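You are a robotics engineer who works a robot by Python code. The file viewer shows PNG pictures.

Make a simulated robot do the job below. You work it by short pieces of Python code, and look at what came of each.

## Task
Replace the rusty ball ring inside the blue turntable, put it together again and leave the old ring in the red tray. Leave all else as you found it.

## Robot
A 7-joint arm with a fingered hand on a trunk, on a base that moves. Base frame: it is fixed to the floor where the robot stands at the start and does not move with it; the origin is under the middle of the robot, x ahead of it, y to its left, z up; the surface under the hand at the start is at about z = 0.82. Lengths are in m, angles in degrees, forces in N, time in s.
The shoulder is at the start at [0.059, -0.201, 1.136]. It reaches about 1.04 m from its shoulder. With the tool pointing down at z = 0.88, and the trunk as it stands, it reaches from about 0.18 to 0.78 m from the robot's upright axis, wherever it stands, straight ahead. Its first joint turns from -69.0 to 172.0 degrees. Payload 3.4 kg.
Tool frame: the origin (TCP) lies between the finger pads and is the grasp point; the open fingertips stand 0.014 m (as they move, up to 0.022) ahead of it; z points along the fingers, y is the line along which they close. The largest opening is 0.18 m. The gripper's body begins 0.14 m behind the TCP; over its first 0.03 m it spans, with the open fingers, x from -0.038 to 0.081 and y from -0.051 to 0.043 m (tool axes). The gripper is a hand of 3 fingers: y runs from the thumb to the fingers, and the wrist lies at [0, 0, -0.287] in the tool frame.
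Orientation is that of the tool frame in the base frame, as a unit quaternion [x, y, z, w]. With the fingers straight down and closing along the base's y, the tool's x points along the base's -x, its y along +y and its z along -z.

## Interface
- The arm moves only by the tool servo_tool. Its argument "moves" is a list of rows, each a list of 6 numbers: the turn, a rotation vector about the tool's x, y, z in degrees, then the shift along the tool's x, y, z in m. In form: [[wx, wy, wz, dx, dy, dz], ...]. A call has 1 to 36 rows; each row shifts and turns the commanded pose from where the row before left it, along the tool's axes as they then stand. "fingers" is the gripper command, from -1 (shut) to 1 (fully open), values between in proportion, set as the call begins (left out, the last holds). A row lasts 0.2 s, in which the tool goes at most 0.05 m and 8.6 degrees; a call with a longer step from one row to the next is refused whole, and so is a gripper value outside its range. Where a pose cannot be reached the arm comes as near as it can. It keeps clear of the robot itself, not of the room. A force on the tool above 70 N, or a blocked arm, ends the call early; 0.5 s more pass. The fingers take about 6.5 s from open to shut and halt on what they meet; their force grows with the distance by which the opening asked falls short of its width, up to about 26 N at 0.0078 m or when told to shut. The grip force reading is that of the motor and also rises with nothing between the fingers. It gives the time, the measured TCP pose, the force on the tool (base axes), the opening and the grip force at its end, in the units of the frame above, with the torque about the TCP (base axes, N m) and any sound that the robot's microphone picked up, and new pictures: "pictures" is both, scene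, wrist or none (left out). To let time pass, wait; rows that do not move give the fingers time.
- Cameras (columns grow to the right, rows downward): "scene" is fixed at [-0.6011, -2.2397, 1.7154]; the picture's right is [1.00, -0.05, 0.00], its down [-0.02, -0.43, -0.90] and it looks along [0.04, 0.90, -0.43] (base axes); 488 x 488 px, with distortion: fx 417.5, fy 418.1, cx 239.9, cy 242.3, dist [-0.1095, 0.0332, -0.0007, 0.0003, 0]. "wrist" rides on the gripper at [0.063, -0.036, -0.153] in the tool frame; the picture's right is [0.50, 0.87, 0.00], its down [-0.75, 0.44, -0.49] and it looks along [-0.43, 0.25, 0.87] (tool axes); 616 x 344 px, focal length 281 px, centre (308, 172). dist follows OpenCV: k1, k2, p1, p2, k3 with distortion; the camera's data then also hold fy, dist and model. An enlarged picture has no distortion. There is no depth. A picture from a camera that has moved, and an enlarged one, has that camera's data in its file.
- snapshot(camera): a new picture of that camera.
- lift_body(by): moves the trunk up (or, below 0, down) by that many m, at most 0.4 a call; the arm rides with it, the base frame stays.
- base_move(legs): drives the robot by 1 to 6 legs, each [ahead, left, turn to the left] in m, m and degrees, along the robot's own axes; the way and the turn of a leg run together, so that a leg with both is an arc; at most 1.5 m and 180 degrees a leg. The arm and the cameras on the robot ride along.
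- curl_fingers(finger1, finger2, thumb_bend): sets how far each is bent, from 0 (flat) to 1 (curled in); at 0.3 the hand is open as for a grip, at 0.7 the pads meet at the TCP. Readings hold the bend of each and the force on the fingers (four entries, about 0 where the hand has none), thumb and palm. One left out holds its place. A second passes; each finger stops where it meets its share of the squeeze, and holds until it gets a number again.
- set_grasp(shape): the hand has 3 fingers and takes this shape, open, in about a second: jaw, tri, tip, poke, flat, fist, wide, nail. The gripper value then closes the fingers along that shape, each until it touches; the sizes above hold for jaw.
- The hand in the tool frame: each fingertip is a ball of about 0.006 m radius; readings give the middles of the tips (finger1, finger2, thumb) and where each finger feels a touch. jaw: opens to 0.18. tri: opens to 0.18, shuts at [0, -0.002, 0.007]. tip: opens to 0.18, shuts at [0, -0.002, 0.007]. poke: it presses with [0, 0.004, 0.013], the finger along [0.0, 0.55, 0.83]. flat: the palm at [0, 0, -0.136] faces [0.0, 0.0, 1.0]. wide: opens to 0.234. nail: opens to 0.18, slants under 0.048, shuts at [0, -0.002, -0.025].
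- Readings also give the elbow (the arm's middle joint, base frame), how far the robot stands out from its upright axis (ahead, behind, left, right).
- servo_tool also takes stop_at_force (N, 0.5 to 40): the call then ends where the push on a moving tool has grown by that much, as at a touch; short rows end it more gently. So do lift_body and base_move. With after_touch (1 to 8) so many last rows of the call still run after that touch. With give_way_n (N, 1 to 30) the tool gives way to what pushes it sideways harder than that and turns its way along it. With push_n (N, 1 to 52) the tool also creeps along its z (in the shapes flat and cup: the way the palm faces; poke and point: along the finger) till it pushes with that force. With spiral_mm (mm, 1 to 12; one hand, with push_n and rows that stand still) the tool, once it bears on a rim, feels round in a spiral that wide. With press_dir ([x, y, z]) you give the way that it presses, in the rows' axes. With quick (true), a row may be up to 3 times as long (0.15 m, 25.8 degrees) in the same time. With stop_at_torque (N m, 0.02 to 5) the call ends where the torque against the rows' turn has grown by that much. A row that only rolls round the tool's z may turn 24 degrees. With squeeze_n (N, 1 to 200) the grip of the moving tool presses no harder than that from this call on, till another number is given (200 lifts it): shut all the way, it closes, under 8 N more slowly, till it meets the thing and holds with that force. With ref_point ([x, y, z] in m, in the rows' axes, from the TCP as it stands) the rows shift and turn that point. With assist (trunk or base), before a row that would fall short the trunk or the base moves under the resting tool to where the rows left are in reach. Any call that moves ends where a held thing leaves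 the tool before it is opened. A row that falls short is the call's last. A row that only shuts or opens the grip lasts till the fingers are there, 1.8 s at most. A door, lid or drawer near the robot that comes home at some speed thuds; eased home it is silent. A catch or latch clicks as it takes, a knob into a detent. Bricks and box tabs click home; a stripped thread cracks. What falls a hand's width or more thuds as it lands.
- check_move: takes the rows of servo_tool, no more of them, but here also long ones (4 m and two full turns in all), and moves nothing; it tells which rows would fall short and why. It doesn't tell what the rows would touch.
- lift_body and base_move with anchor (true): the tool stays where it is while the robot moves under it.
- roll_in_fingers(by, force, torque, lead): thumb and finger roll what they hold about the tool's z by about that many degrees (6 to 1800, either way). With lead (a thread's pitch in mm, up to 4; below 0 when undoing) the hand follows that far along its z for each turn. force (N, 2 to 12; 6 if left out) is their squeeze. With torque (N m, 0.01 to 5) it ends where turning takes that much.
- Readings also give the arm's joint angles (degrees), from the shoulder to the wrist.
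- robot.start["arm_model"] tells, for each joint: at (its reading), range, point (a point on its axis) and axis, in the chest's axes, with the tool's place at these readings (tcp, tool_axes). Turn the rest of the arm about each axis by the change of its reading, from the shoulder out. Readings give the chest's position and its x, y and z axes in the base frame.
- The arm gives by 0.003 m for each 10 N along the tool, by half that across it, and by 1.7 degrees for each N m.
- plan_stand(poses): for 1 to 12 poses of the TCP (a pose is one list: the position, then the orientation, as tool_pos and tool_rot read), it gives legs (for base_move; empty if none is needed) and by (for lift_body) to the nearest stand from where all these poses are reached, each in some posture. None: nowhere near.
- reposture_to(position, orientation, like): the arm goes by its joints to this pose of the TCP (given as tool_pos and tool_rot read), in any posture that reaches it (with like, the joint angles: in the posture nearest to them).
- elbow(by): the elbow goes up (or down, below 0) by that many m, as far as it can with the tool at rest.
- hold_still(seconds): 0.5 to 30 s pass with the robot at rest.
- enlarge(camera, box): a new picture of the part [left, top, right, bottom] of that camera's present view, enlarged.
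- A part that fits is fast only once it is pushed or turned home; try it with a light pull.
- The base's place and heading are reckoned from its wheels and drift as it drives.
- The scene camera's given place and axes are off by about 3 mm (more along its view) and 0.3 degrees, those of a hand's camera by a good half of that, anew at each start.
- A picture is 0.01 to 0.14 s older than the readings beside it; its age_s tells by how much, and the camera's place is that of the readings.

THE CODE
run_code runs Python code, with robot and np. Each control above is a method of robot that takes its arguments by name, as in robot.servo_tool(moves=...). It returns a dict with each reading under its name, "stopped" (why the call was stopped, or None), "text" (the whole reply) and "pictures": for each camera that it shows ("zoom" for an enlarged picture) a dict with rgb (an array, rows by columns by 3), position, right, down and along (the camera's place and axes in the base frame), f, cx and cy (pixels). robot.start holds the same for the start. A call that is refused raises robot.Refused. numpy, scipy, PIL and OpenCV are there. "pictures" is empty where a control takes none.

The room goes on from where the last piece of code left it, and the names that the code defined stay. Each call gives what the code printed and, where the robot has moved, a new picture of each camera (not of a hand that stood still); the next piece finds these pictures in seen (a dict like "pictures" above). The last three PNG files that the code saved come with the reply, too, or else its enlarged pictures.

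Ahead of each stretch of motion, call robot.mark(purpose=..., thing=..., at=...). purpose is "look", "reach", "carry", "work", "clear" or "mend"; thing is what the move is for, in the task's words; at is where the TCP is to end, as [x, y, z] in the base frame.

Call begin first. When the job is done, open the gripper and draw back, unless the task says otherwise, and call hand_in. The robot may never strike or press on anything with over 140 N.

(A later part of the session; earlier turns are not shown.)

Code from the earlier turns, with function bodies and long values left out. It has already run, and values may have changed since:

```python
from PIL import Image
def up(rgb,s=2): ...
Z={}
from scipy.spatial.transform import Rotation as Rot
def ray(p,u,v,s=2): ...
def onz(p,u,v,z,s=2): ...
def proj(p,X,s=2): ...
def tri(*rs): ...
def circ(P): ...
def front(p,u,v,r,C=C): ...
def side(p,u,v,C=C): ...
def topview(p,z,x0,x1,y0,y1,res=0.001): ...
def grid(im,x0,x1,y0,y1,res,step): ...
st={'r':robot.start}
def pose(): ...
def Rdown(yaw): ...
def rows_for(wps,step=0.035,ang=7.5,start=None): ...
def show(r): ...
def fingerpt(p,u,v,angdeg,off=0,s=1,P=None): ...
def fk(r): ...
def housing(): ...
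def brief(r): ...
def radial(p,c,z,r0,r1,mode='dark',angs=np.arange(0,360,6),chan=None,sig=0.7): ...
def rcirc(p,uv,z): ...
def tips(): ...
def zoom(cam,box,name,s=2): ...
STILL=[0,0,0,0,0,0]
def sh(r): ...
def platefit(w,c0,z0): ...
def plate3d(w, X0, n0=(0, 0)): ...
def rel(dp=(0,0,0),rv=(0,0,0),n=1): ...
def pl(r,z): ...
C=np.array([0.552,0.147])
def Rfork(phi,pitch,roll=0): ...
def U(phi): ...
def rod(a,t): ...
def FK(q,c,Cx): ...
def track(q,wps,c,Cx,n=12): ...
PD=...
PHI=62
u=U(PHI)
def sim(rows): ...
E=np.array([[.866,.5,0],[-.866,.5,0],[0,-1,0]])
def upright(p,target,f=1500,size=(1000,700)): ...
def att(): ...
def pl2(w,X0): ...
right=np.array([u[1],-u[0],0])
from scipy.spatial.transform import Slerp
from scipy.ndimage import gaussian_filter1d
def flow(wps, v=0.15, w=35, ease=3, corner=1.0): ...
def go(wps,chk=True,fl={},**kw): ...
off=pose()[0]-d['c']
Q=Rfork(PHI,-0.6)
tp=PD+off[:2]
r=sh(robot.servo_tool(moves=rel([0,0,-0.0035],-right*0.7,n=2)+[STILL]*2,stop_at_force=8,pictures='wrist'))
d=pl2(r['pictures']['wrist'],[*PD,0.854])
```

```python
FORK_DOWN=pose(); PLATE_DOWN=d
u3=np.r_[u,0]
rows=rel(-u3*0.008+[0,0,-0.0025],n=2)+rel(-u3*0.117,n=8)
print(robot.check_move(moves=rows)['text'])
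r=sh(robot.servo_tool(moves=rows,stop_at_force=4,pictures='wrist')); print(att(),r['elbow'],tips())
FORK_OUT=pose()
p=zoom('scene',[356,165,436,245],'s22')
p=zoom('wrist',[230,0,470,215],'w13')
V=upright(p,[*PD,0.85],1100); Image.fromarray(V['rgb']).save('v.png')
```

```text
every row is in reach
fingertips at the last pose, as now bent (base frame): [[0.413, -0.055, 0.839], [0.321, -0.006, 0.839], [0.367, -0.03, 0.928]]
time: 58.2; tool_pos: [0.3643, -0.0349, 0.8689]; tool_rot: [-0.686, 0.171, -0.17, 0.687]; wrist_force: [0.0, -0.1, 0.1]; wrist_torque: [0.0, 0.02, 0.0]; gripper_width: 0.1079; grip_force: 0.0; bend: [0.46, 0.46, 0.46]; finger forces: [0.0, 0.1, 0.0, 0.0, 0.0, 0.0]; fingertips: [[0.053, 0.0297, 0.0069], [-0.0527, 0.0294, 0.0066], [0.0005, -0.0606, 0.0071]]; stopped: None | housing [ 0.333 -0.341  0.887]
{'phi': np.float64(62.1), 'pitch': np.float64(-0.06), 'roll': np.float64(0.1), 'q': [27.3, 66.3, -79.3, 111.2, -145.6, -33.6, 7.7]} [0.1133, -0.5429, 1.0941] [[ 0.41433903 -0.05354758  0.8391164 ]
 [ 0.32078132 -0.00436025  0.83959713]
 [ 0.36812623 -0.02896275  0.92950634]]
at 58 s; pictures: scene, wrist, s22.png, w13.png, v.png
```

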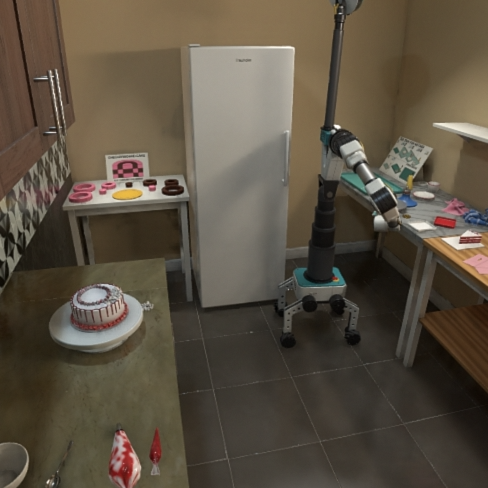

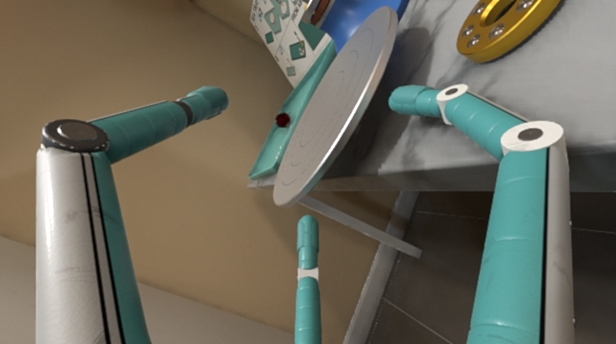

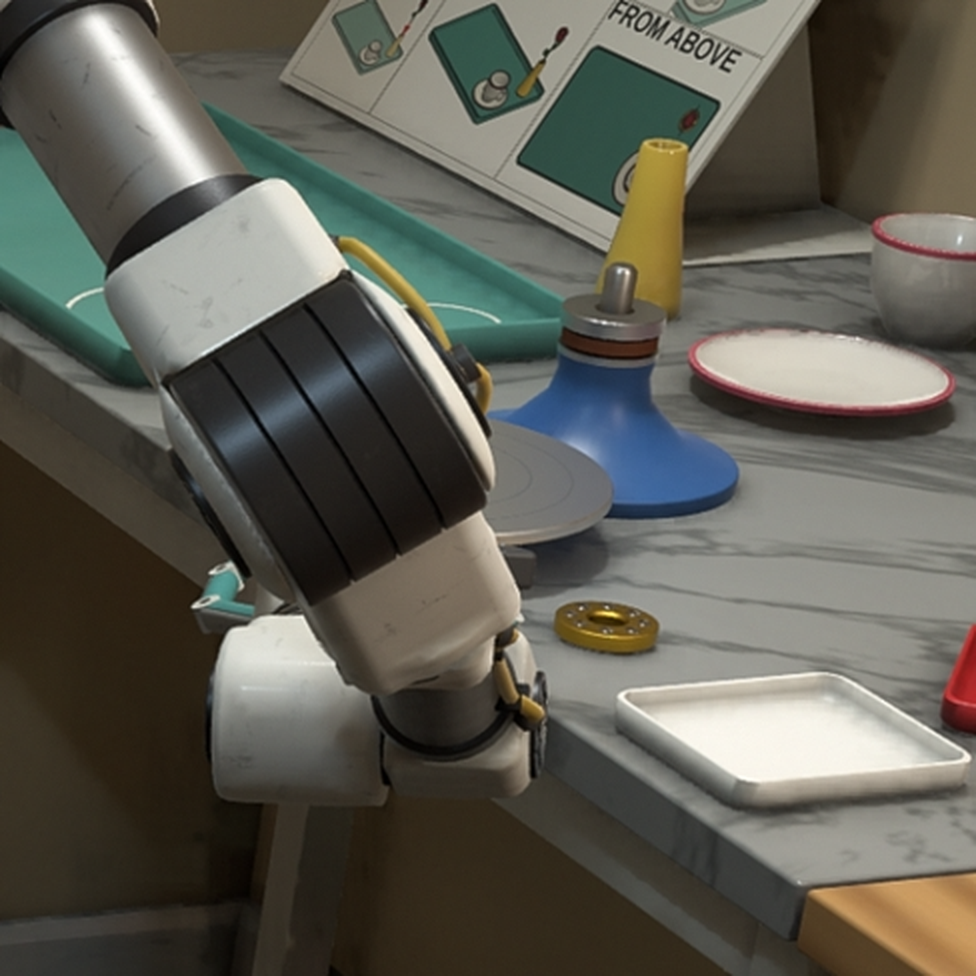

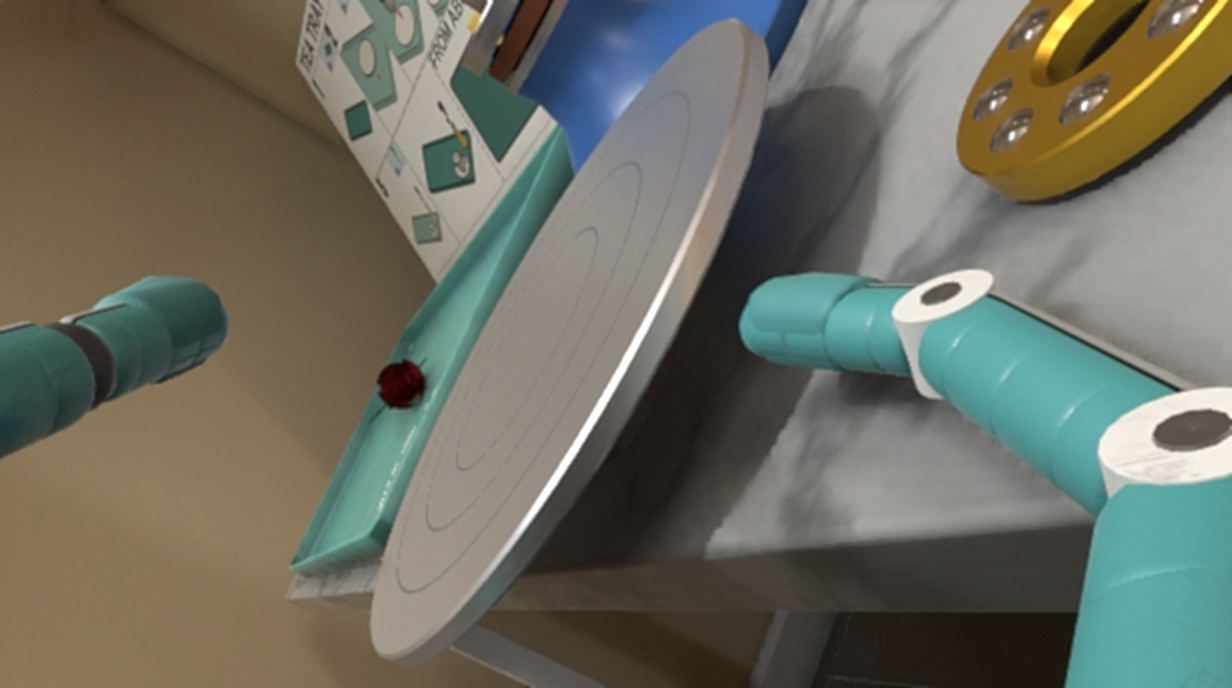

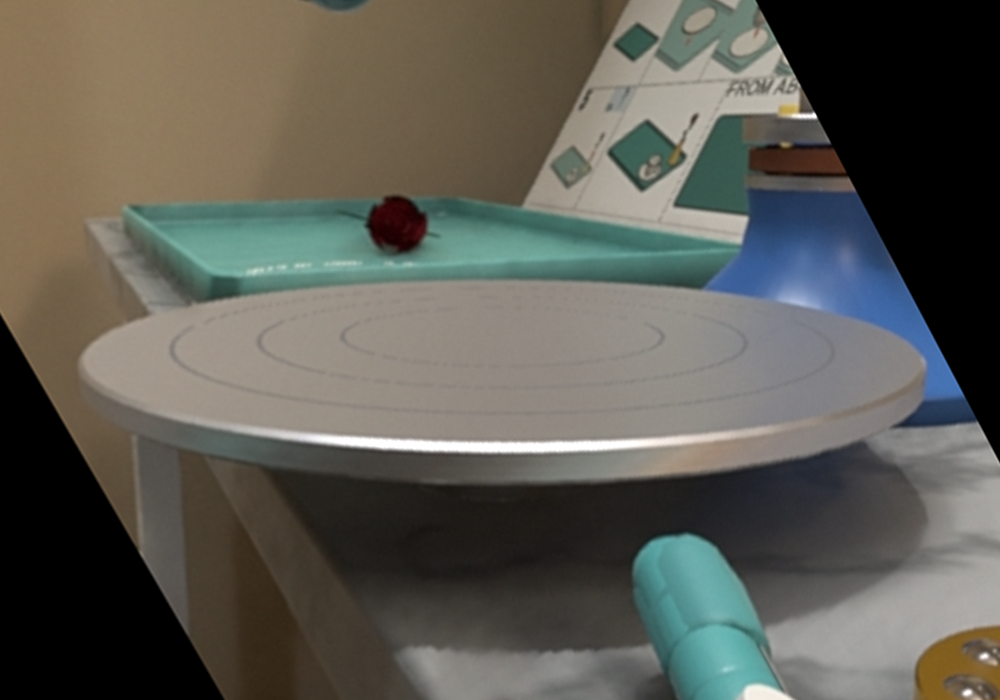

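```python
def F(op): return float(op/0.234*2-1)
YAW=137
robot.mark(purpose='reach',thing='steel washer on the rusty ball ring',at=[*C,0.912])
p0,R0=pose()
wps=[(p0+[0,0,0.06],None),([0.50,0.09,0.99],Rfork(55,65)),([*C,0.985],Rdown(YAW)),([*C,0.955],None,0.06)]
rows=flow(wps,v=0.12,w=30)
for p,R in sim(rows):
    T=np.r_[R.apply(E*0.06+[0,0,0.007])+p,R.apply(E*0.075+[0,0,-0.03])+p]
    d1=np.hypot(np.maximum(np.linalg.norm(T[:,:2]-PD,axis=1)-0.1,0),np.maximum(T[:,2]-0.855,0)).min()
    d2=np.hypot(np.maximum(np.linalg.norm(T[:,:2]-C,axis=1)-0.026,0),np.maximum(T[:,2]-0.933,0)).min()
    print(round(d1,3),round(d2,3),end=' | ')
    assert min(d1,d2)>0.012
r=go(wps,fl=dict(v=0.12,w=30),fingers=F(0.072),pictures='wrist'); print(r['joint angles'],r['elbow'])
p=zoom('wrist',[240,50,380,170],'w14')
p=zoom('scene',[390,175,422,207],'s23')
```

```text
0.016 0.217 | 0.017 0.217 | 0.025 0.216 | 0.038 0.212 | 0.047 0.205 | 0.053 0.194 | 0.058 0.178 | 0.064 0.159 | 0.07 0.141 | 0.076 0.125 | 0.083 0.11 | 0.09 0.097 | 0.097 0.086 | 0.105 0.079 | 0.111 0.075 | 0.116 0.071 | 0.118 0.065 | 0.12 0.058 | 0.121 0.053 | 0.12 0.049 | 0.113 0.047 | 0.106 0.042 | 0.1 0.039 | 0.096 0.037 | time: 63.8; tool_pos: [0.5533, 0.1443, 0.9547]; tool_rot: [0.929, -0.369, -0.001, 0.001]; wrist_force: [0.3, 0.1, -0.5]; wrist_torque: [0.01, 0.03, 0.01]; gripper_width: 0.0721; grip_force: 0.0; bend: [0.54, 0.54, 0.54]; finger forces: [0.0, 0.0, 0.0, 0.0, 0.1, 0.0]; fingertips: [[0.0371, 0.0209, 0.0071], [-0.0375, 0.0201, 0.0058], [-0.0008, -0.0421, 0.007]]; stopped: None | housing [0.655 0.092 1.244]
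[82.8, 1.5, -77.3, 64.6, -103.6, 97.4, 14.6] [0.4101, -0.1798, 1.2067]
at 64 s; pictures: scene, wrist, w14.png, s23.png
```

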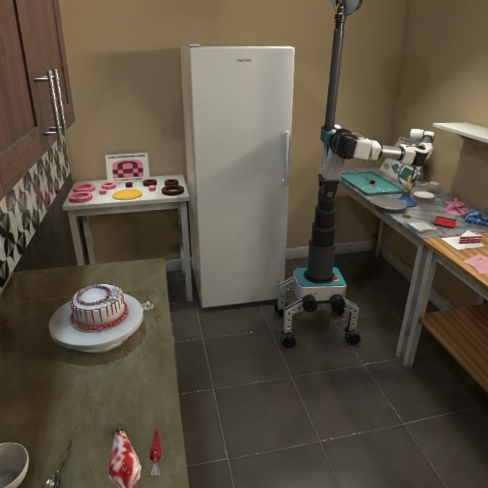

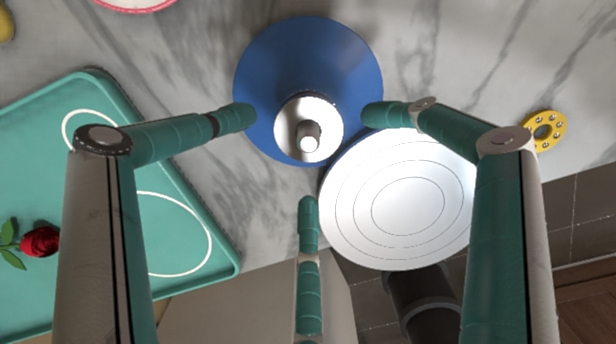

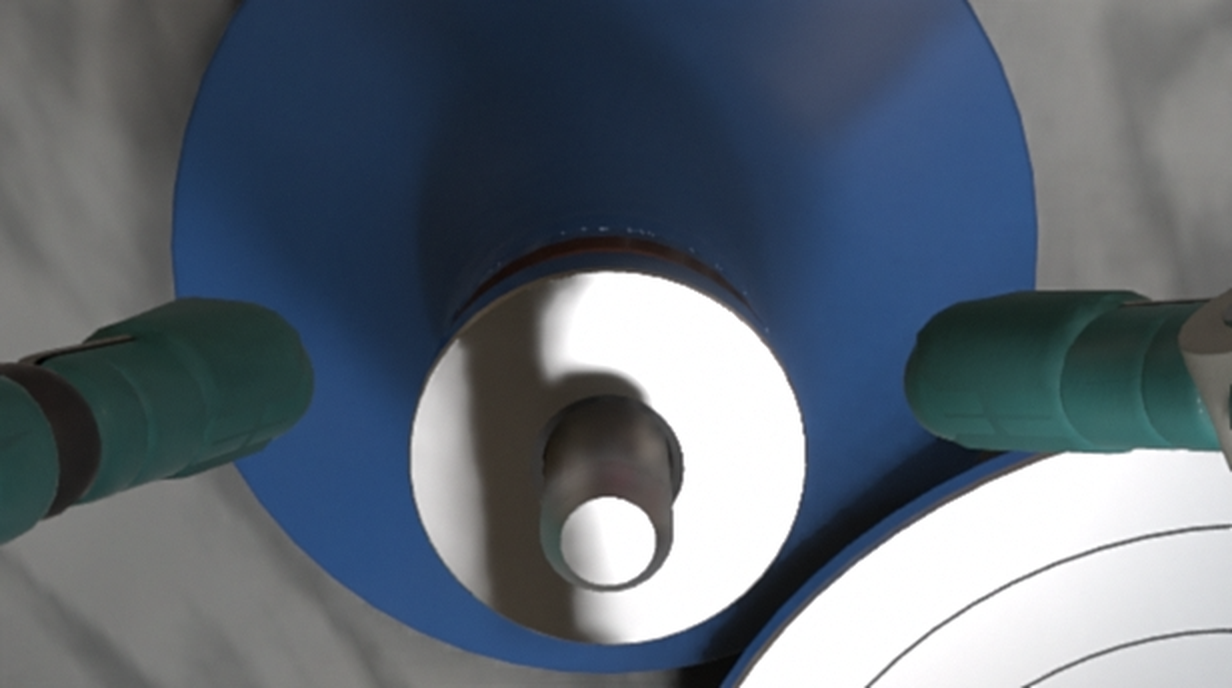

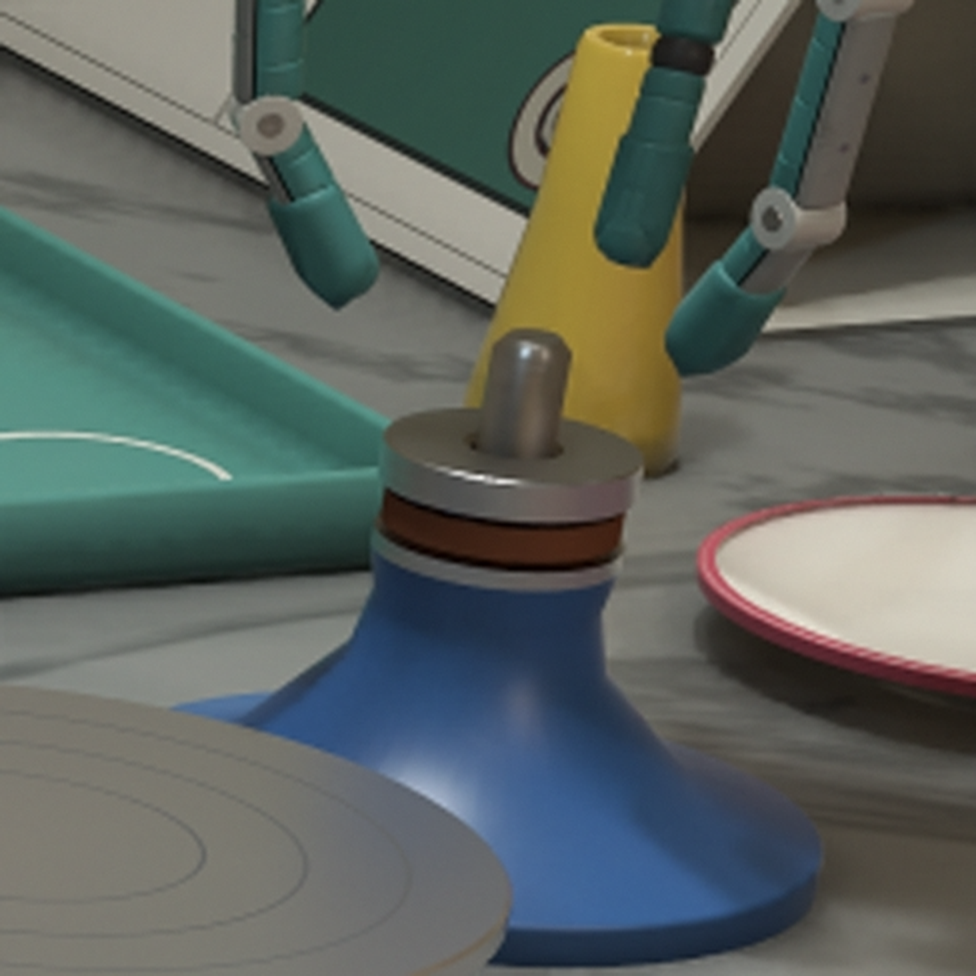

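```python
p=Z['w14']
print('spindle top',tri(ray(p,608,541),ray(Z['s23'],534,335)),tri(ray(p,608,541),ray(Z['w12'],246,80)))
print('washer top',tri(ray(p,609,465),ray(Z['s23'],513,446)))
c0=onz(p,609,465,0.909)[:2]
uv=radial(p,c0,0.909,0.021,0.029,'fall',chan=[1,0,0])
for z in (0.907,0.909,0.911): print(z,rcirc(p,uv,z))
c1=onz(p,608,541,0.932)[:2]
uv=radial(p,c1,0.932,0.0035,0.007,'fall')
for z in (0.930,0.932,0.934): print(z,rcirc(p,uv,z))
print('spindle r',side(p,541,520,c1),side(p,673,520,c1),'hole',circ([onz(p,*a,0.909) for a in [(541,460),(684,465),(612,395),(560,414),(664,415)]]))
print(side(Z['s23'],384,445,C),side(Z['s23'],642,470,C),[front(Z['s23'],510,v,0.0255,c0)[2].round(4) for v in (483,520,526,562,569,588)])
print(pl2(seen['wrist'],[0.416,0.064,0.855]))
```

```text
spindle top (array([0.55026259, 0.14440051, 0.93454223]), [np.float64(2.6858657827506703e-05), np.float64(2.6858657827626355e-05)]) (array([0.54947344, 0.14464447, 0.93316208]), [np.float64(0.00017673250608787736), np.float64(0.00017673250608768736)])
washer top (array([0.55004157, 0.14420899, 0.91003315]), [np.float64(1.6283930520790019e-06), np.float64(1.6283930518688394e-06)])
0.907 (array([0.5484, 0.1448, 0.0261]), 4e-05)
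0.909 (array([0.5492, 0.1446, 0.0258]), 4e-05)
0.911 (array([0.5499, 0.1444, 0.0255]), 4e-05)
0.93 (array([0.5482, 0.1449, 0.0057]), 2e-05)
0.932 (array([0.5491, 0.1447, 0.0056]), 2e-05)
0.934 (array([0.5499, 0.1445, 0.0056]), 2e-05)
spindle r [-0.0081  0.9275] [0.0079 0.9278] hole (array([0.54977861, 0.14384429, 0.00935289]), np.float64(0.00014623549513359882))
[0.026 0.906] [-0.0255  0.9071] [np.float64(0.9098), np.float64(0.9017), np.float64(0.9004), np.float64(0.8926), np.float64(0.891), np.float64(0.8869)]
{'c': array([0.4154, 0.0629, 0.8545]), 'tilt': array([ 0.06, -0.04]), 'err': 7e-05, 'tool': array([-0.0444,  0.1536,  0.1006])}
{'c': array([0.4154, 0.0629, 0.8545]), 'tilt': array([ 0.06, -0.04]), 'err': 7e-05, 'tool': array([-0.0444,  0.1536,  0.1006])}
at 64 s; pictures: none, as the robot has not moved
```

```python
C=np.array([0.5497,0.1445]); RD=Rdown(YAW)
def trim(target,tol=0.0012,**kw):
    e=np.array(target)-pose()[0]
    if np.abs(e).max()>tol:
        return sh(robot.servo_tool(moves=rel(e),**kw))
r=go([([*C,0.9125],RD)],fl=dict(v=0.08,ease=2))
trim([*C,0.9125],0.0015)
if abs(pose()[0][2]-0.9125)<0.002:
    r=sh(robot.servo_tool(moves=[STILL]*2,fingers=-1,squeeze_n=8))
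print(tips())
p=zoom('wrist',[240,90,380,200],'w15')
p=zoom('scene',[390,175,422,207],'s24')
```

```text
time: 65.4; tool_pos: [0.5478, 0.1429, 0.9102]; tool_rot: [0.931, -0.365, -0.001, 0.002]; wrist_force: [0.3, 0.1, -0.2]; wrist_torque: [-0.01, 0.0, 0.01]; gripper_width: 0.0721; grip_force: 0.0; bend: [0.54, 0.54, 0.54]; finger forces: [0.0, 0.1, 0.0, 0.1, 0.1, 0.0]; fingertips: [[0.0371, 0.0209, 0.0071], [-0.0375, 0.0201, 0.0058], [-0.0008, -0.0421, 0.007]]; stopped: None | housing [0.651 0.092 1.2  ]
time: 66.2; tool_pos: [0.5503, 0.1454, 0.9134]; tool_rot: [0.931, -0.364, -0.002, 0.001]; wrist_force: [0.4, 0.3, -1.1]; wrist_torque: [-0.01, -0.03, 0.0]; gripper_width: 0.0721; grip_force: 0.0; bend: [0.54, 0.54, 0.54]; finger forces: [0.0, 0.0, 0.0, 0.0, 0.0, 0.1]; fingertips: [[0.0371, 0.0209, 0.0071], [-0.0375, 0.0201, 0.0058], [-0.0008, -0.0421, 0.007]]; stopped: None | housing [0.652 0.094 1.204]
time: 67.9; tool_pos: [0.5508, 0.1455, 0.9132]; tool_rot: [0.931, -0.366, -0.001, 0.002]; wrist_force: [1.2, 0.4, -0.6]; mean force: [0.25, 0.35, 0.15]; wrist_torque: [-0.01, -0.01, -0.01]; gripper_width: 0.046; grip_force: 7.9; bend: [0.59, 0.6, 0.6]; finger forces: [6.9, 6.5, 0.0, 0.0, 7.7, 0.0]; fingertips: [[0.0265, 0.0157, 0.0068], [-0.0251, 0.0155, 0.0074], [0.0005, -0.0287, 0.0071]]; touch: [[0.0231, 0.013, 0.0068], [-0.0221, 0.0122, 0.0074], [0.0004, -0.0242, 0.007]]; stopped: None | housing [0.653 0.094 1.203]
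[[0.55949116 0.11593636 0.90645944]
 [0.52183975 0.15122085 0.90587907]
 [0.57068714 0.16615451 0.90597208]]
at 68 s; pictures: scene, wrist, w15.png, s24.png
```

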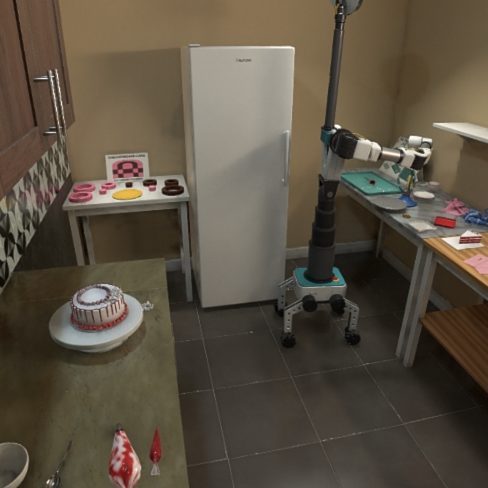

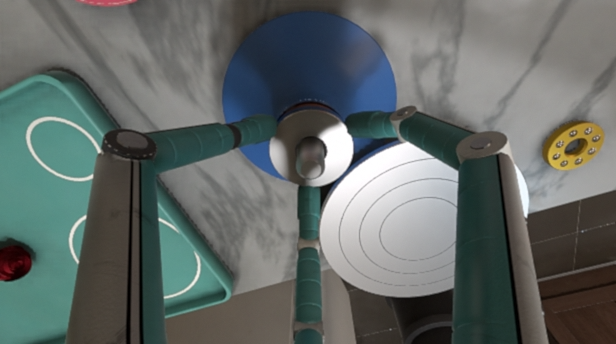

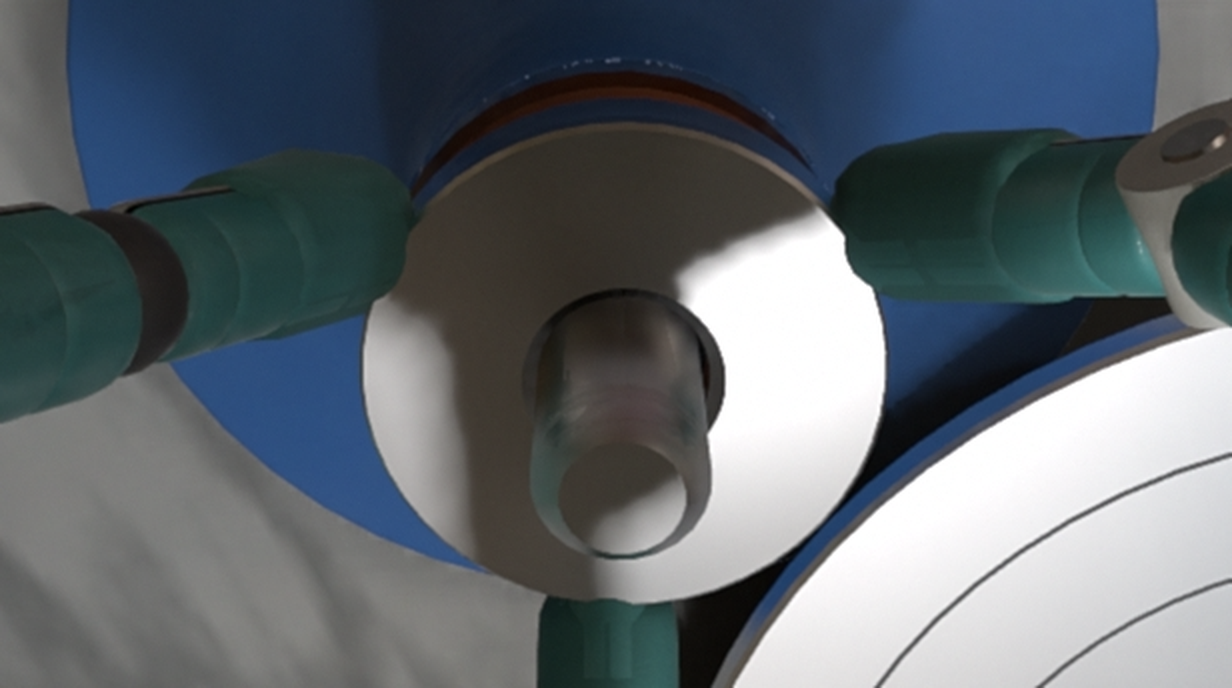

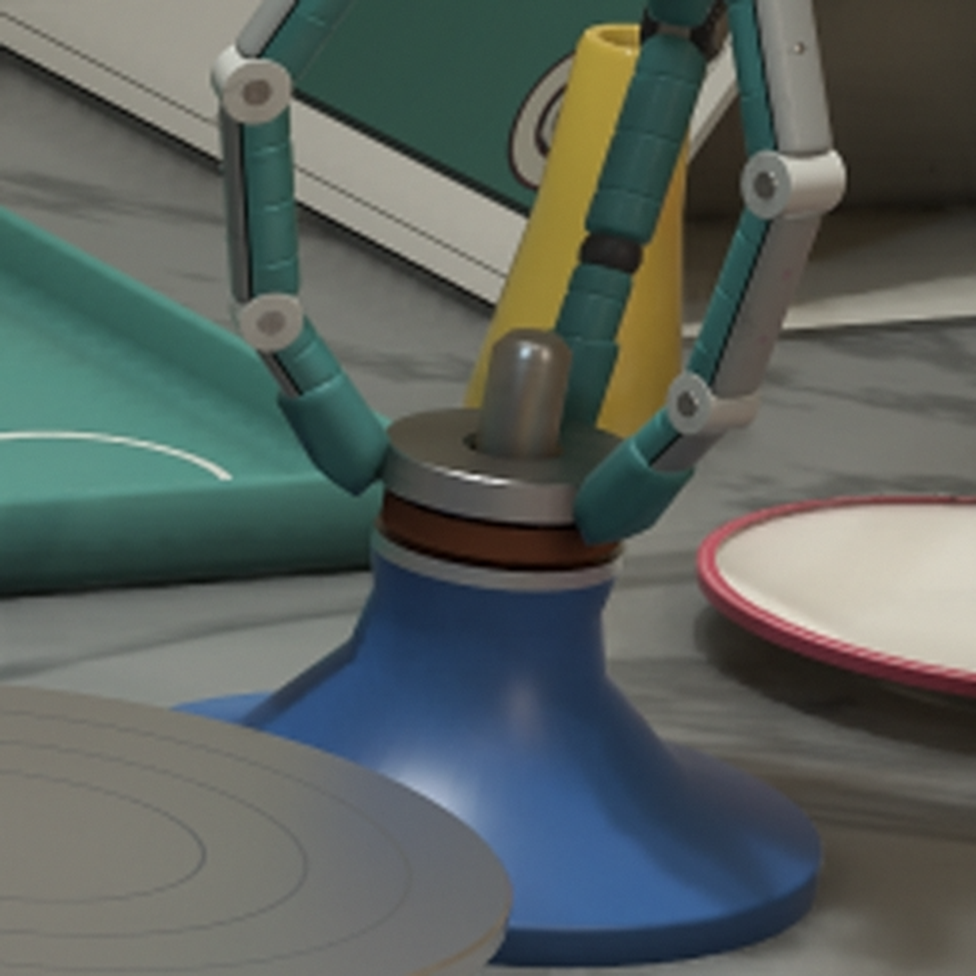

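```python
meas=lambda:(np.array(st['r']['tool_pos']),Rot.from_quat(st['r']['tool_rot']))
CMD=[np.array([0.5504,0.1455,0.9135]),meas()[1]]
def pose(): return CMD[0].copy(),CMD[1]
def mv(rows,**kw):
    e=sim(rows)[-1]; r=sh(robot.servo_tool(moves=rows,**kw))
    CMD[:]=list(meas()) if (r['stopped'] or 'commanded pose is now' in r['text'] or 'push_n' in kw) else list(e)
    print('    cmd',CMD[0].round(4),'err',(meas()[0]-CMD[0]).round(4)); return r
def go(wps,fl={},tail=[],**kw):
    rows=flow(wps,**fl)+tail
    t=robot.check_move(moves=rows)['text']
    if not t.startswith('every'): raise Exception(t)
    return mv(rows,**kw)
def tips():
    p,R=meas(); return R.apply(st['r']['fingertips'])+p
WD=np.array([0.575,-0.005])
robot.mark(purpose='carry',thing='steel washer',at=[*WD,0.834])
r=mv([[0,0,0,0,0,-x] for x in (0.003,0.005,0.007,0.008,0.008,0.008,0.006)])
p=zoom('scene',[390,175,422,207],'s25')
p=zoom('wrist',[240,70,380,200],'w16')
```

```text
time: 69.7; tool_pos: [0.5516, 0.1461, 0.9575]; tool_rot: [0.931, -0.366, -0.001, 0.002]; wrist_force: [-0.4, 0.4, -1.0]; wrist_torque: [-0.01, -0.03, 0.0]; gripper_width: 0.047; grip_force: 7.9; bend: [0.59, 0.6, 0.6]; finger forces: [7.0, 7.0, 0.0, 0.0, 7.7, 0.0]; fingertips: [[0.0255, 0.0156, 0.0069], [-0.0251, 0.0155, 0.0074], [0.0005, -0.0287, 0.0071]]; touch: [[0.0232, 0.0142, 0.0072], [-0.0216, 0.0123, 0.0073], [0.0, -0.0238, 0.0072]]; stopped: None | housing [0.653 0.095 1.248]
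    cmd [0.5505 0.1456 0.9585] err [ 0.0011  0.0005 -0.001 ]
at 70 s; pictures: scene, wrist, s25.png, w16.png
```

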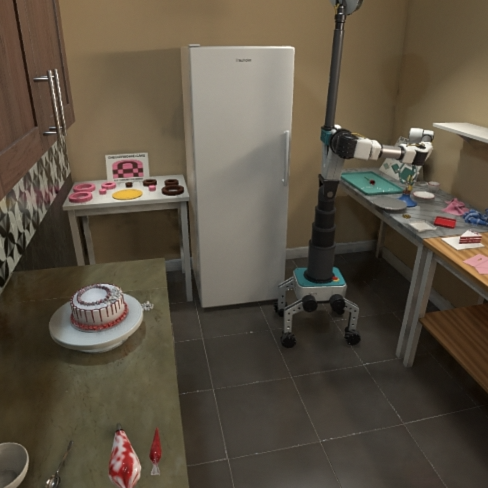

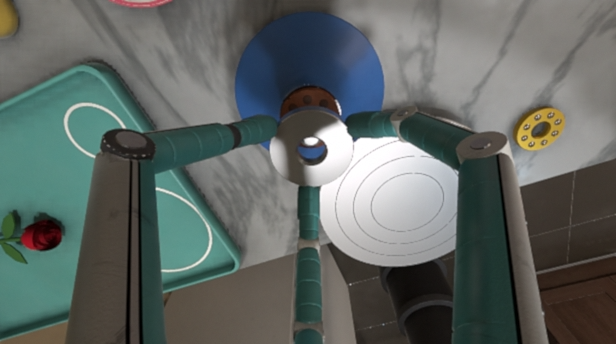

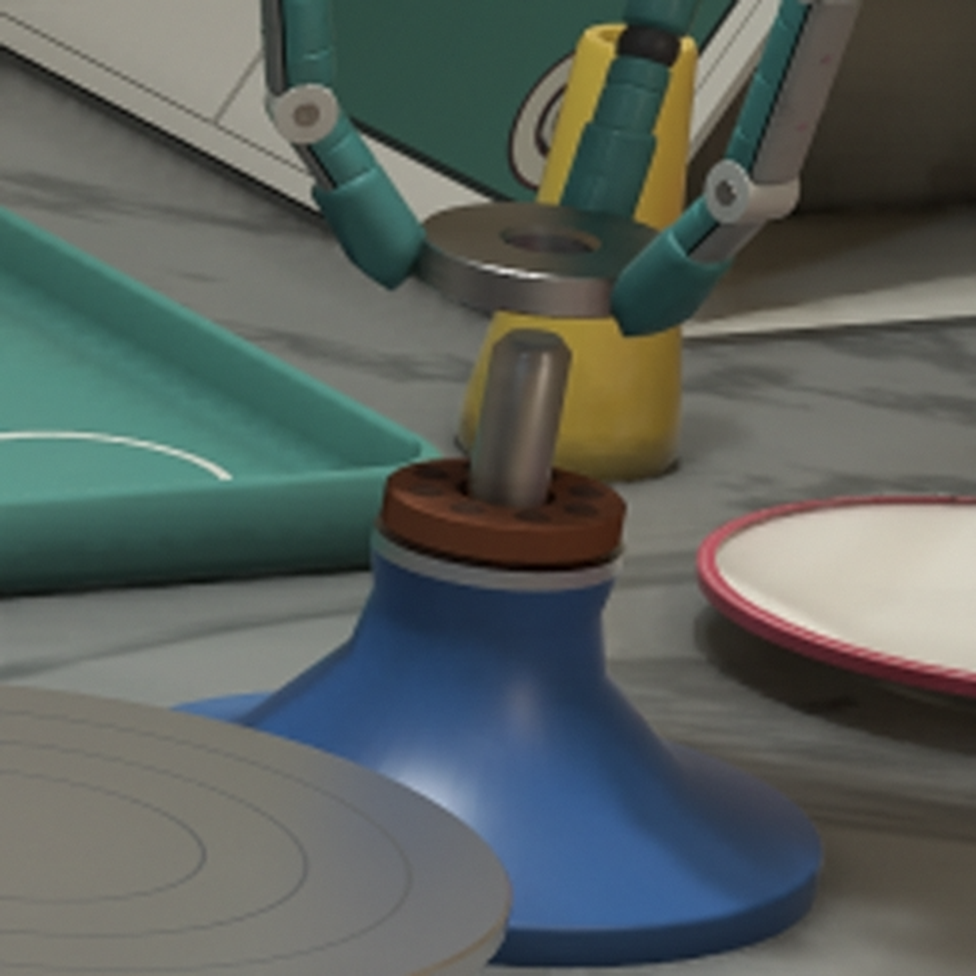

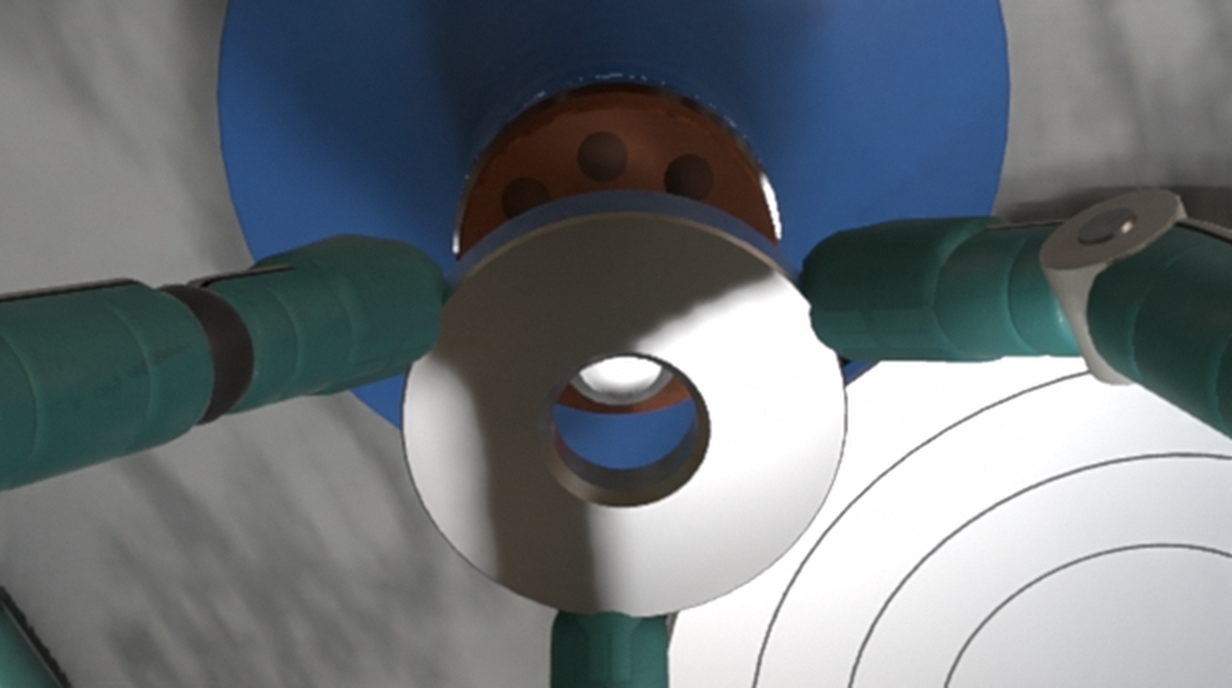

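```python
WD=np.array([0.588,-0.01])
robot.mark(purpose='carry',thing='steel washer',at=[*WD,0.834])
r=go([([0.565,0.05,0.958],RD),([*WD,0.90],RD),([*WD,0.843],RD)],fl=dict(v=0.15))
r=mv(rel([0,0,-0.014],n=7),stop_at_force=2.5)
print(tips())
p=zoom('scene',[405,195,437,227],'s26')
```

```text
time: 72.6; tool_pos: [0.5899, -0.0077, 0.844]; tool_rot: [0.931, -0.366, 0.002, -0.001]; wrist_force: [-0.4, 0.4, -2.3]; wrist_torque: [0.0, -0.02, 0.02]; gripper_width: 0.0464; grip_force: 8.2; bend: [0.59, 0.6, 0.6]; finger forces: [6.8, 6.7, 0.0, 0.0, 7.6, 0.1]; fingertips: [[0.027, 0.0149, 0.0059], [-0.0244, 0.0142, 0.007], [0.0005, -0.0287, 0.0071]]; touch: [[0.0232, 0.0134, 0.0069], [-0.022, 0.0118, 0.0075], [0.0, -0.0238, 0.0071]]; stopped: None | housing [ 0.677 -0.08   1.137]
    cmd [ 0.588 -0.01   0.843] err [0.0019 0.0023 0.001 ]
time: 74.5; tool_pos: [0.5885, -0.008, 0.8343]; tool_rot: [0.931, -0.366, 0.001, -0.001]; wrist_force: [-1.4, -0.3, -2.0]; wrist_torque: [0.0, 0.04, 0.01]; gripper_width: 0.0463; grip_force: 8.0; bend: [0.59, 0.6, 0.6]; finger forces: [7.3, 7.6, 0.0, 0.0, 8.1, 0.0]; fingertips: [[0.0269, 0.0151, 0.007], [-0.0244, 0.0142, 0.007], [0.0005, -0.0287, 0.0071]]; touch: [[0.0226, 0.0143, 0.0078], [-0.0226, 0.0122, 0.0069], [-0.0001, -0.0249, 0.0064]]; stopped: stopped in row 7: the force on the tool changed by as much as was asked; the commanded pose now lies on the row's line, as far along as the tool got | housing [ 0.676 -0.081  1.127]
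   >> stopped in row 7: the force on the tool changed by as much as was asked; the commanded pose now lies on the row's line, as far along as the tool got
    cmd [ 0.5885 -0.008   0.8343] err [0. 0. 0.]
[[ 0.59793333 -0.03736852  0.82729126]
 [ 0.56098034 -0.00177394  0.82723567]
 [ 0.60842925  0.01268391  0.82727499]]
at 75 s; pictures: scene, wrist, s26.png
```

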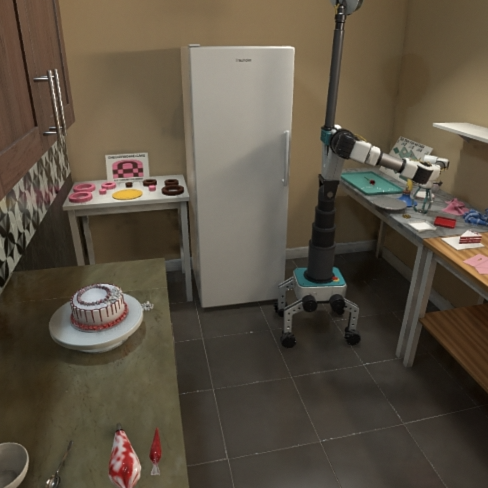

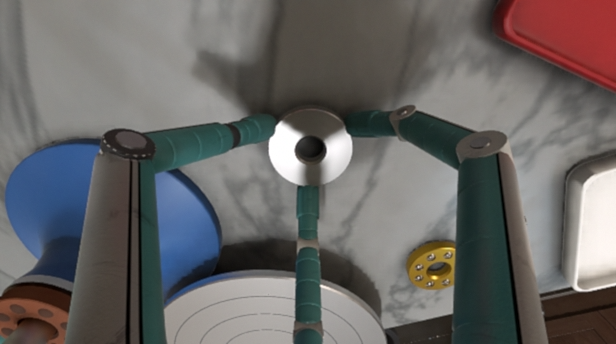

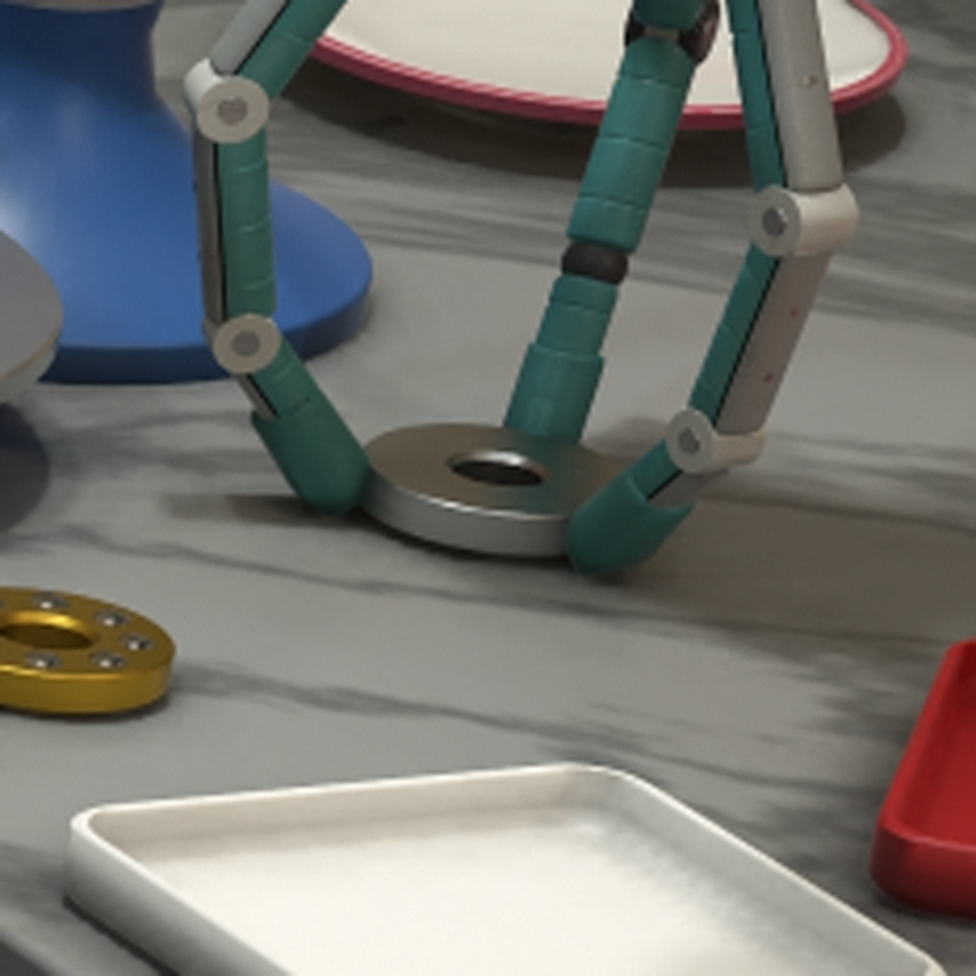

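```python
CMD[0][:2]=WD; CMD[1]=RD
robot.mark(purpose='clear',thing='steel washer',at=[*WD,0.87])
r=mv([STILL],fingers=F(0.07))
if r['gripper_width']<0.058: r=mv([STILL]*2)
robot.mark(purpose='reach',thing='rusty ball ring',at=[*C,0.9035])
r=go([([*WD,0.885],RD),([0.565,0.07,0.968],RD),([*C,0.968],RD),([*C,0.9035],RD,0.07)],fl=dict(v=0.15),tail=[STILL])
print(tips())
p=zoom('wrist',[240,90,380,200],'w17')
p=zoom('scene',[390,175,434,219],'s27')
```

```text
time: 76.2; tool_pos: [0.5886, -0.0078, 0.8343]; tool_rot: [0.931, -0.366, 0.002, -0.001]; wrist_force: [0.4, -0.6, 0.5]; mean force: [-0.08, 0.1, 0.1]; wrist_torque: [0.04, 0.05, 0.01]; gripper_width: 0.0711; grip_force: 0.0; bend: [0.54, 0.54, 0.55]; finger forces: [0.2, 0.4, 0.0, 0.1, 0.0, 0.1]; fingertips: [[0.0363, 0.0211, 0.0065], [-0.0373, 0.0208, 0.007], [-0.0004, -0.0405, 0.0071]]; touch: [None, [-0.0376, 0.0224, 0.0131], None]; stopped: None | housing [ 0.675 -0.081  1.126]
    cmd [ 0.588  -0.01    0.8343] err [0.0006 0.0022 0.    ]
time: 79.9; tool_pos: [0.5479, 0.1453, 0.9021]; tool_rot: [0.931, -0.366, 0.002, -0.001]; wrist_force: [0.2, -0.2, -0.2]; wrist_torque: [-0.04, 0.0, -0.01]; gripper_width: 0.0699; grip_force: 0.0; bend: [0.54, 0.55, 0.55]; finger forces: [0.0, 0.0, 0.0, 0.0, 0.0, 0.1]; fingertips: [[0.0363, 0.0213, 0.0068], [-0.0364, 0.0209, 0.0079], [-0.0004, -0.0405, 0.0071]]; stopped: None | housing [0.65  0.093 1.195]
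    cmd [0.5497 0.1445 0.9035] err [-0.0018  0.0008 -0.0014]
[[0.56000658 0.1049847  0.89533781]
 [0.50704761 0.15478706 0.89402179]
 [0.57521906 0.17523254 0.89513348]]
at 80 s; pictures: scene, wrist, w17.png, s27.png
```

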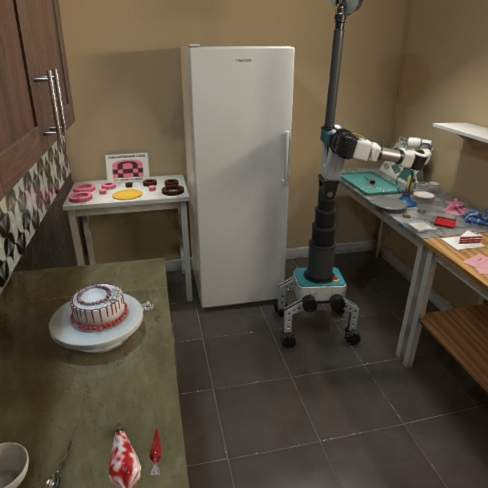

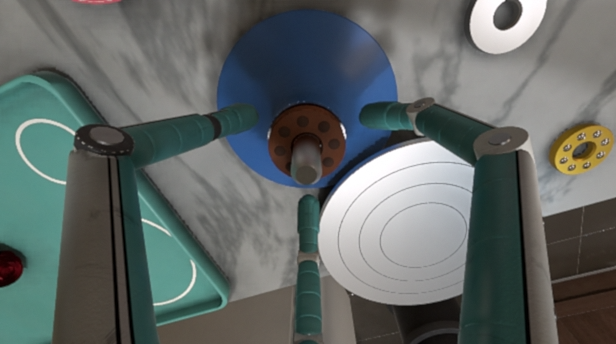

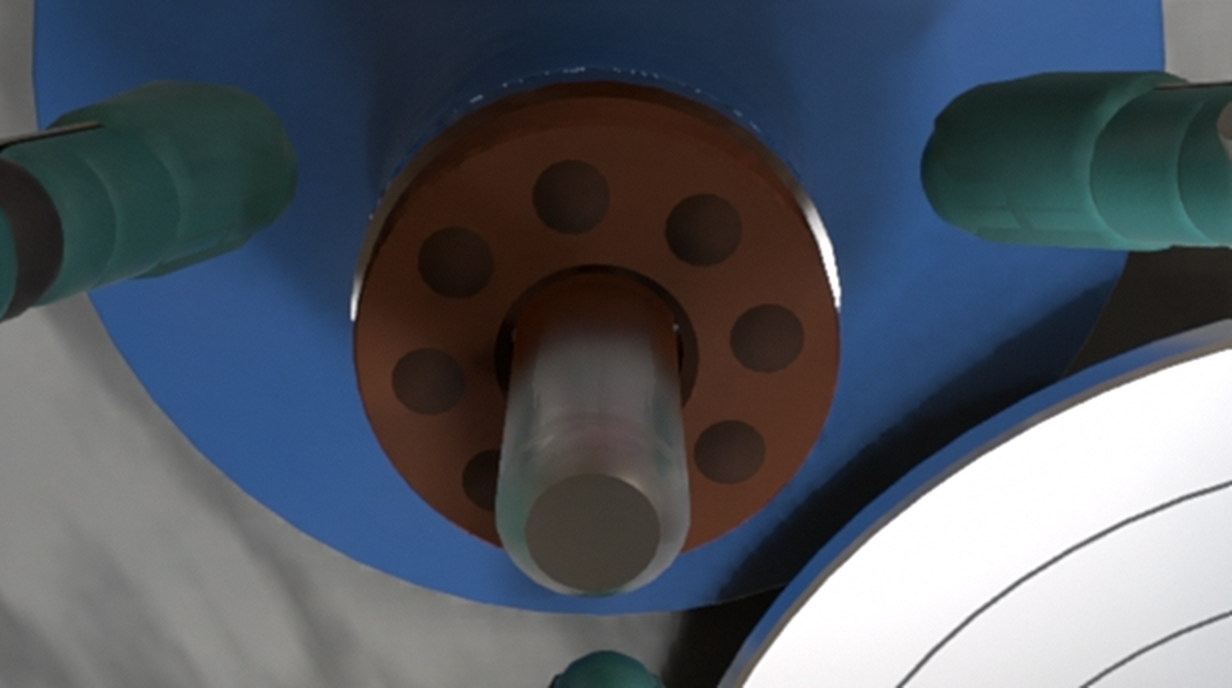

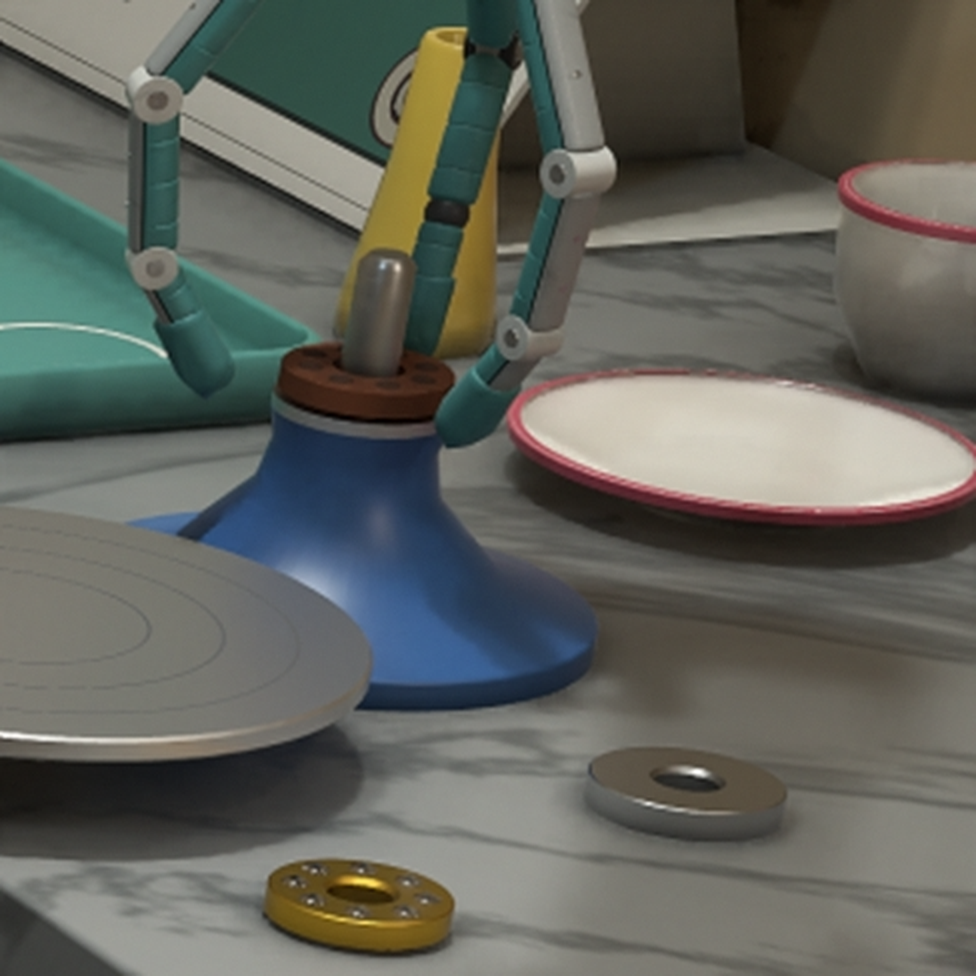

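```python
def spindle(p,u0,v0,z=0.9335):
    c1=onz(p,u0,v0,z)[:2]; uv=radial(p,c1,z,0.0042,0.0068,'edge'); return rcirc(p,uv,z)
print('spindle',spindle(Z['w17'],592,531))
RT=np.mean([onz(Z['w2'],*a,0.835) for a in [(612,580),(440,660),(290,480),(476,375)]],0)[:2]; print('red tray',RT)
r=mv(rel([0.0015,-0.0005,0.001])+[STILL]*2,fingers=-1,squeeze_n=8)
if r['grip_force']<6: r=mv([STILL]*2,fingers=-1)
print(tips())
if r['grip_force']>6 and r['gripper_width']>0.038:
    robot.mark(purpose='carry',thing='rusty ball ring',at=[*RT,0.837])
    r=mv([[0,0,0,0,0,-x] for x in (0.003,0.005,0.007,0.009,0.009,0.009,0.008,0.007)])
p=zoom('scene',[390,175,422,207],'s28')
p=zoom('wrist',[240,70,380,200],'w18')
```

```text
spindle (array([0.5494, 0.1453, 0.0055]), 3e-05)
red tray [ 0.64598819 -0.18994867]
time: 81.1; tool_pos: [0.5499, 0.1453, 0.9041]; tool_rot: [0.931, -0.366, 0.002, -0.001]; wrist_force: [0.3, 1.3, 0.4]; mean force: [0.09, 0.51, -0.22]; wrist_torque: [0.0, 0.0, -0.02]; gripper_width: 0.0428; grip_force: 4.1; bend: [0.6, 0.6, 0.61]; finger forces: [1.2, 1.2, 0.0, 0.0, 0.9, 0.0]; fingertips: [[0.0253, 0.0143, 0.0083], [-0.0249, 0.0142, 0.0066], [0.0, -0.0286, 0.008]]; touch: [[0.0208, 0.0118, 0.0075], [-0.0211, 0.011, 0.0075], [0.0006, -0.0232, 0.0074]]; stopped: None | housing [0.652 0.092 1.196]
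    cmd [0.5512 0.144  0.9045] err [-0.0013  0.0013 -0.0004]
time: 81.7; tool_pos: [0.55, 0.1453, 0.9037]; tool_rot: [0.931, -0.366, 0.002, -0.001]; wrist_force: [1.8, 0.0, 0.9]; mean force: [0.63, 0.41, 0.28]; wrist_torque: [-0.04, 0.0, -0.04]; gripper_width: 0.0435; grip_force: 8.5; bend: [0.61, 0.61, 0.6]; finger forces: [6.5, 6.6, 0.0, 0.1, 8.0, 0.0]; fingertips: [[0.0241, 0.0137, 0.0073], [-0.0242, 0.0138, 0.0068], [-0.0001, -0.0268, 0.0072]]; touch: [[0.0199, 0.0124, 0.007], [-0.0209, 0.0112, 0.007], [-0.0003, -0.0225, 0.0066]]; stopped: None | housing [0.652 0.092 1.196]
    cmd [0.5512 0.144  0.9045] err [-0.0012  0.0013 -0.0008]
[[0.55835064 0.11885847 0.89642659]
 [0.52291152 0.15167755 0.89678185]
 [0.56820953 0.16499605 0.89658885]]
time: 83.8; tool_pos: [0.5508, 0.1441, 0.9612]; tool_rot: [0.931, -0.366, 0.002, -0.002]; wrist_force: [1.1, -0.6, -1.0]; wrist_torque: [-0.02, -0.02, -0.03]; gripper_width: 0.0438; grip_force: 7.9; bend: [0.61, 0.61, 0.6]; finger forces: [7.2, 7.4, 0.2, 0.1, 8.4, 0.0]; fingertips: [[0.0227, 0.0141, 0.007], [-0.025, 0.0136, 0.0074], [-0.0001, -0.0268, 0.0072]]; touch: [[0.02, 0.0114, 0.0068], [-0.0208, 0.0116, 0.0065], [0.0, -0.0227, 0.0064]]; stopped: None | housing [0.652 0.093 1.253]
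    cmd [0.5512 0.144  0.9615] err [-0.0004  0.0001 -0.0003]
at 84 s; pictures: scene, wrist, s28.png, w18.png
```

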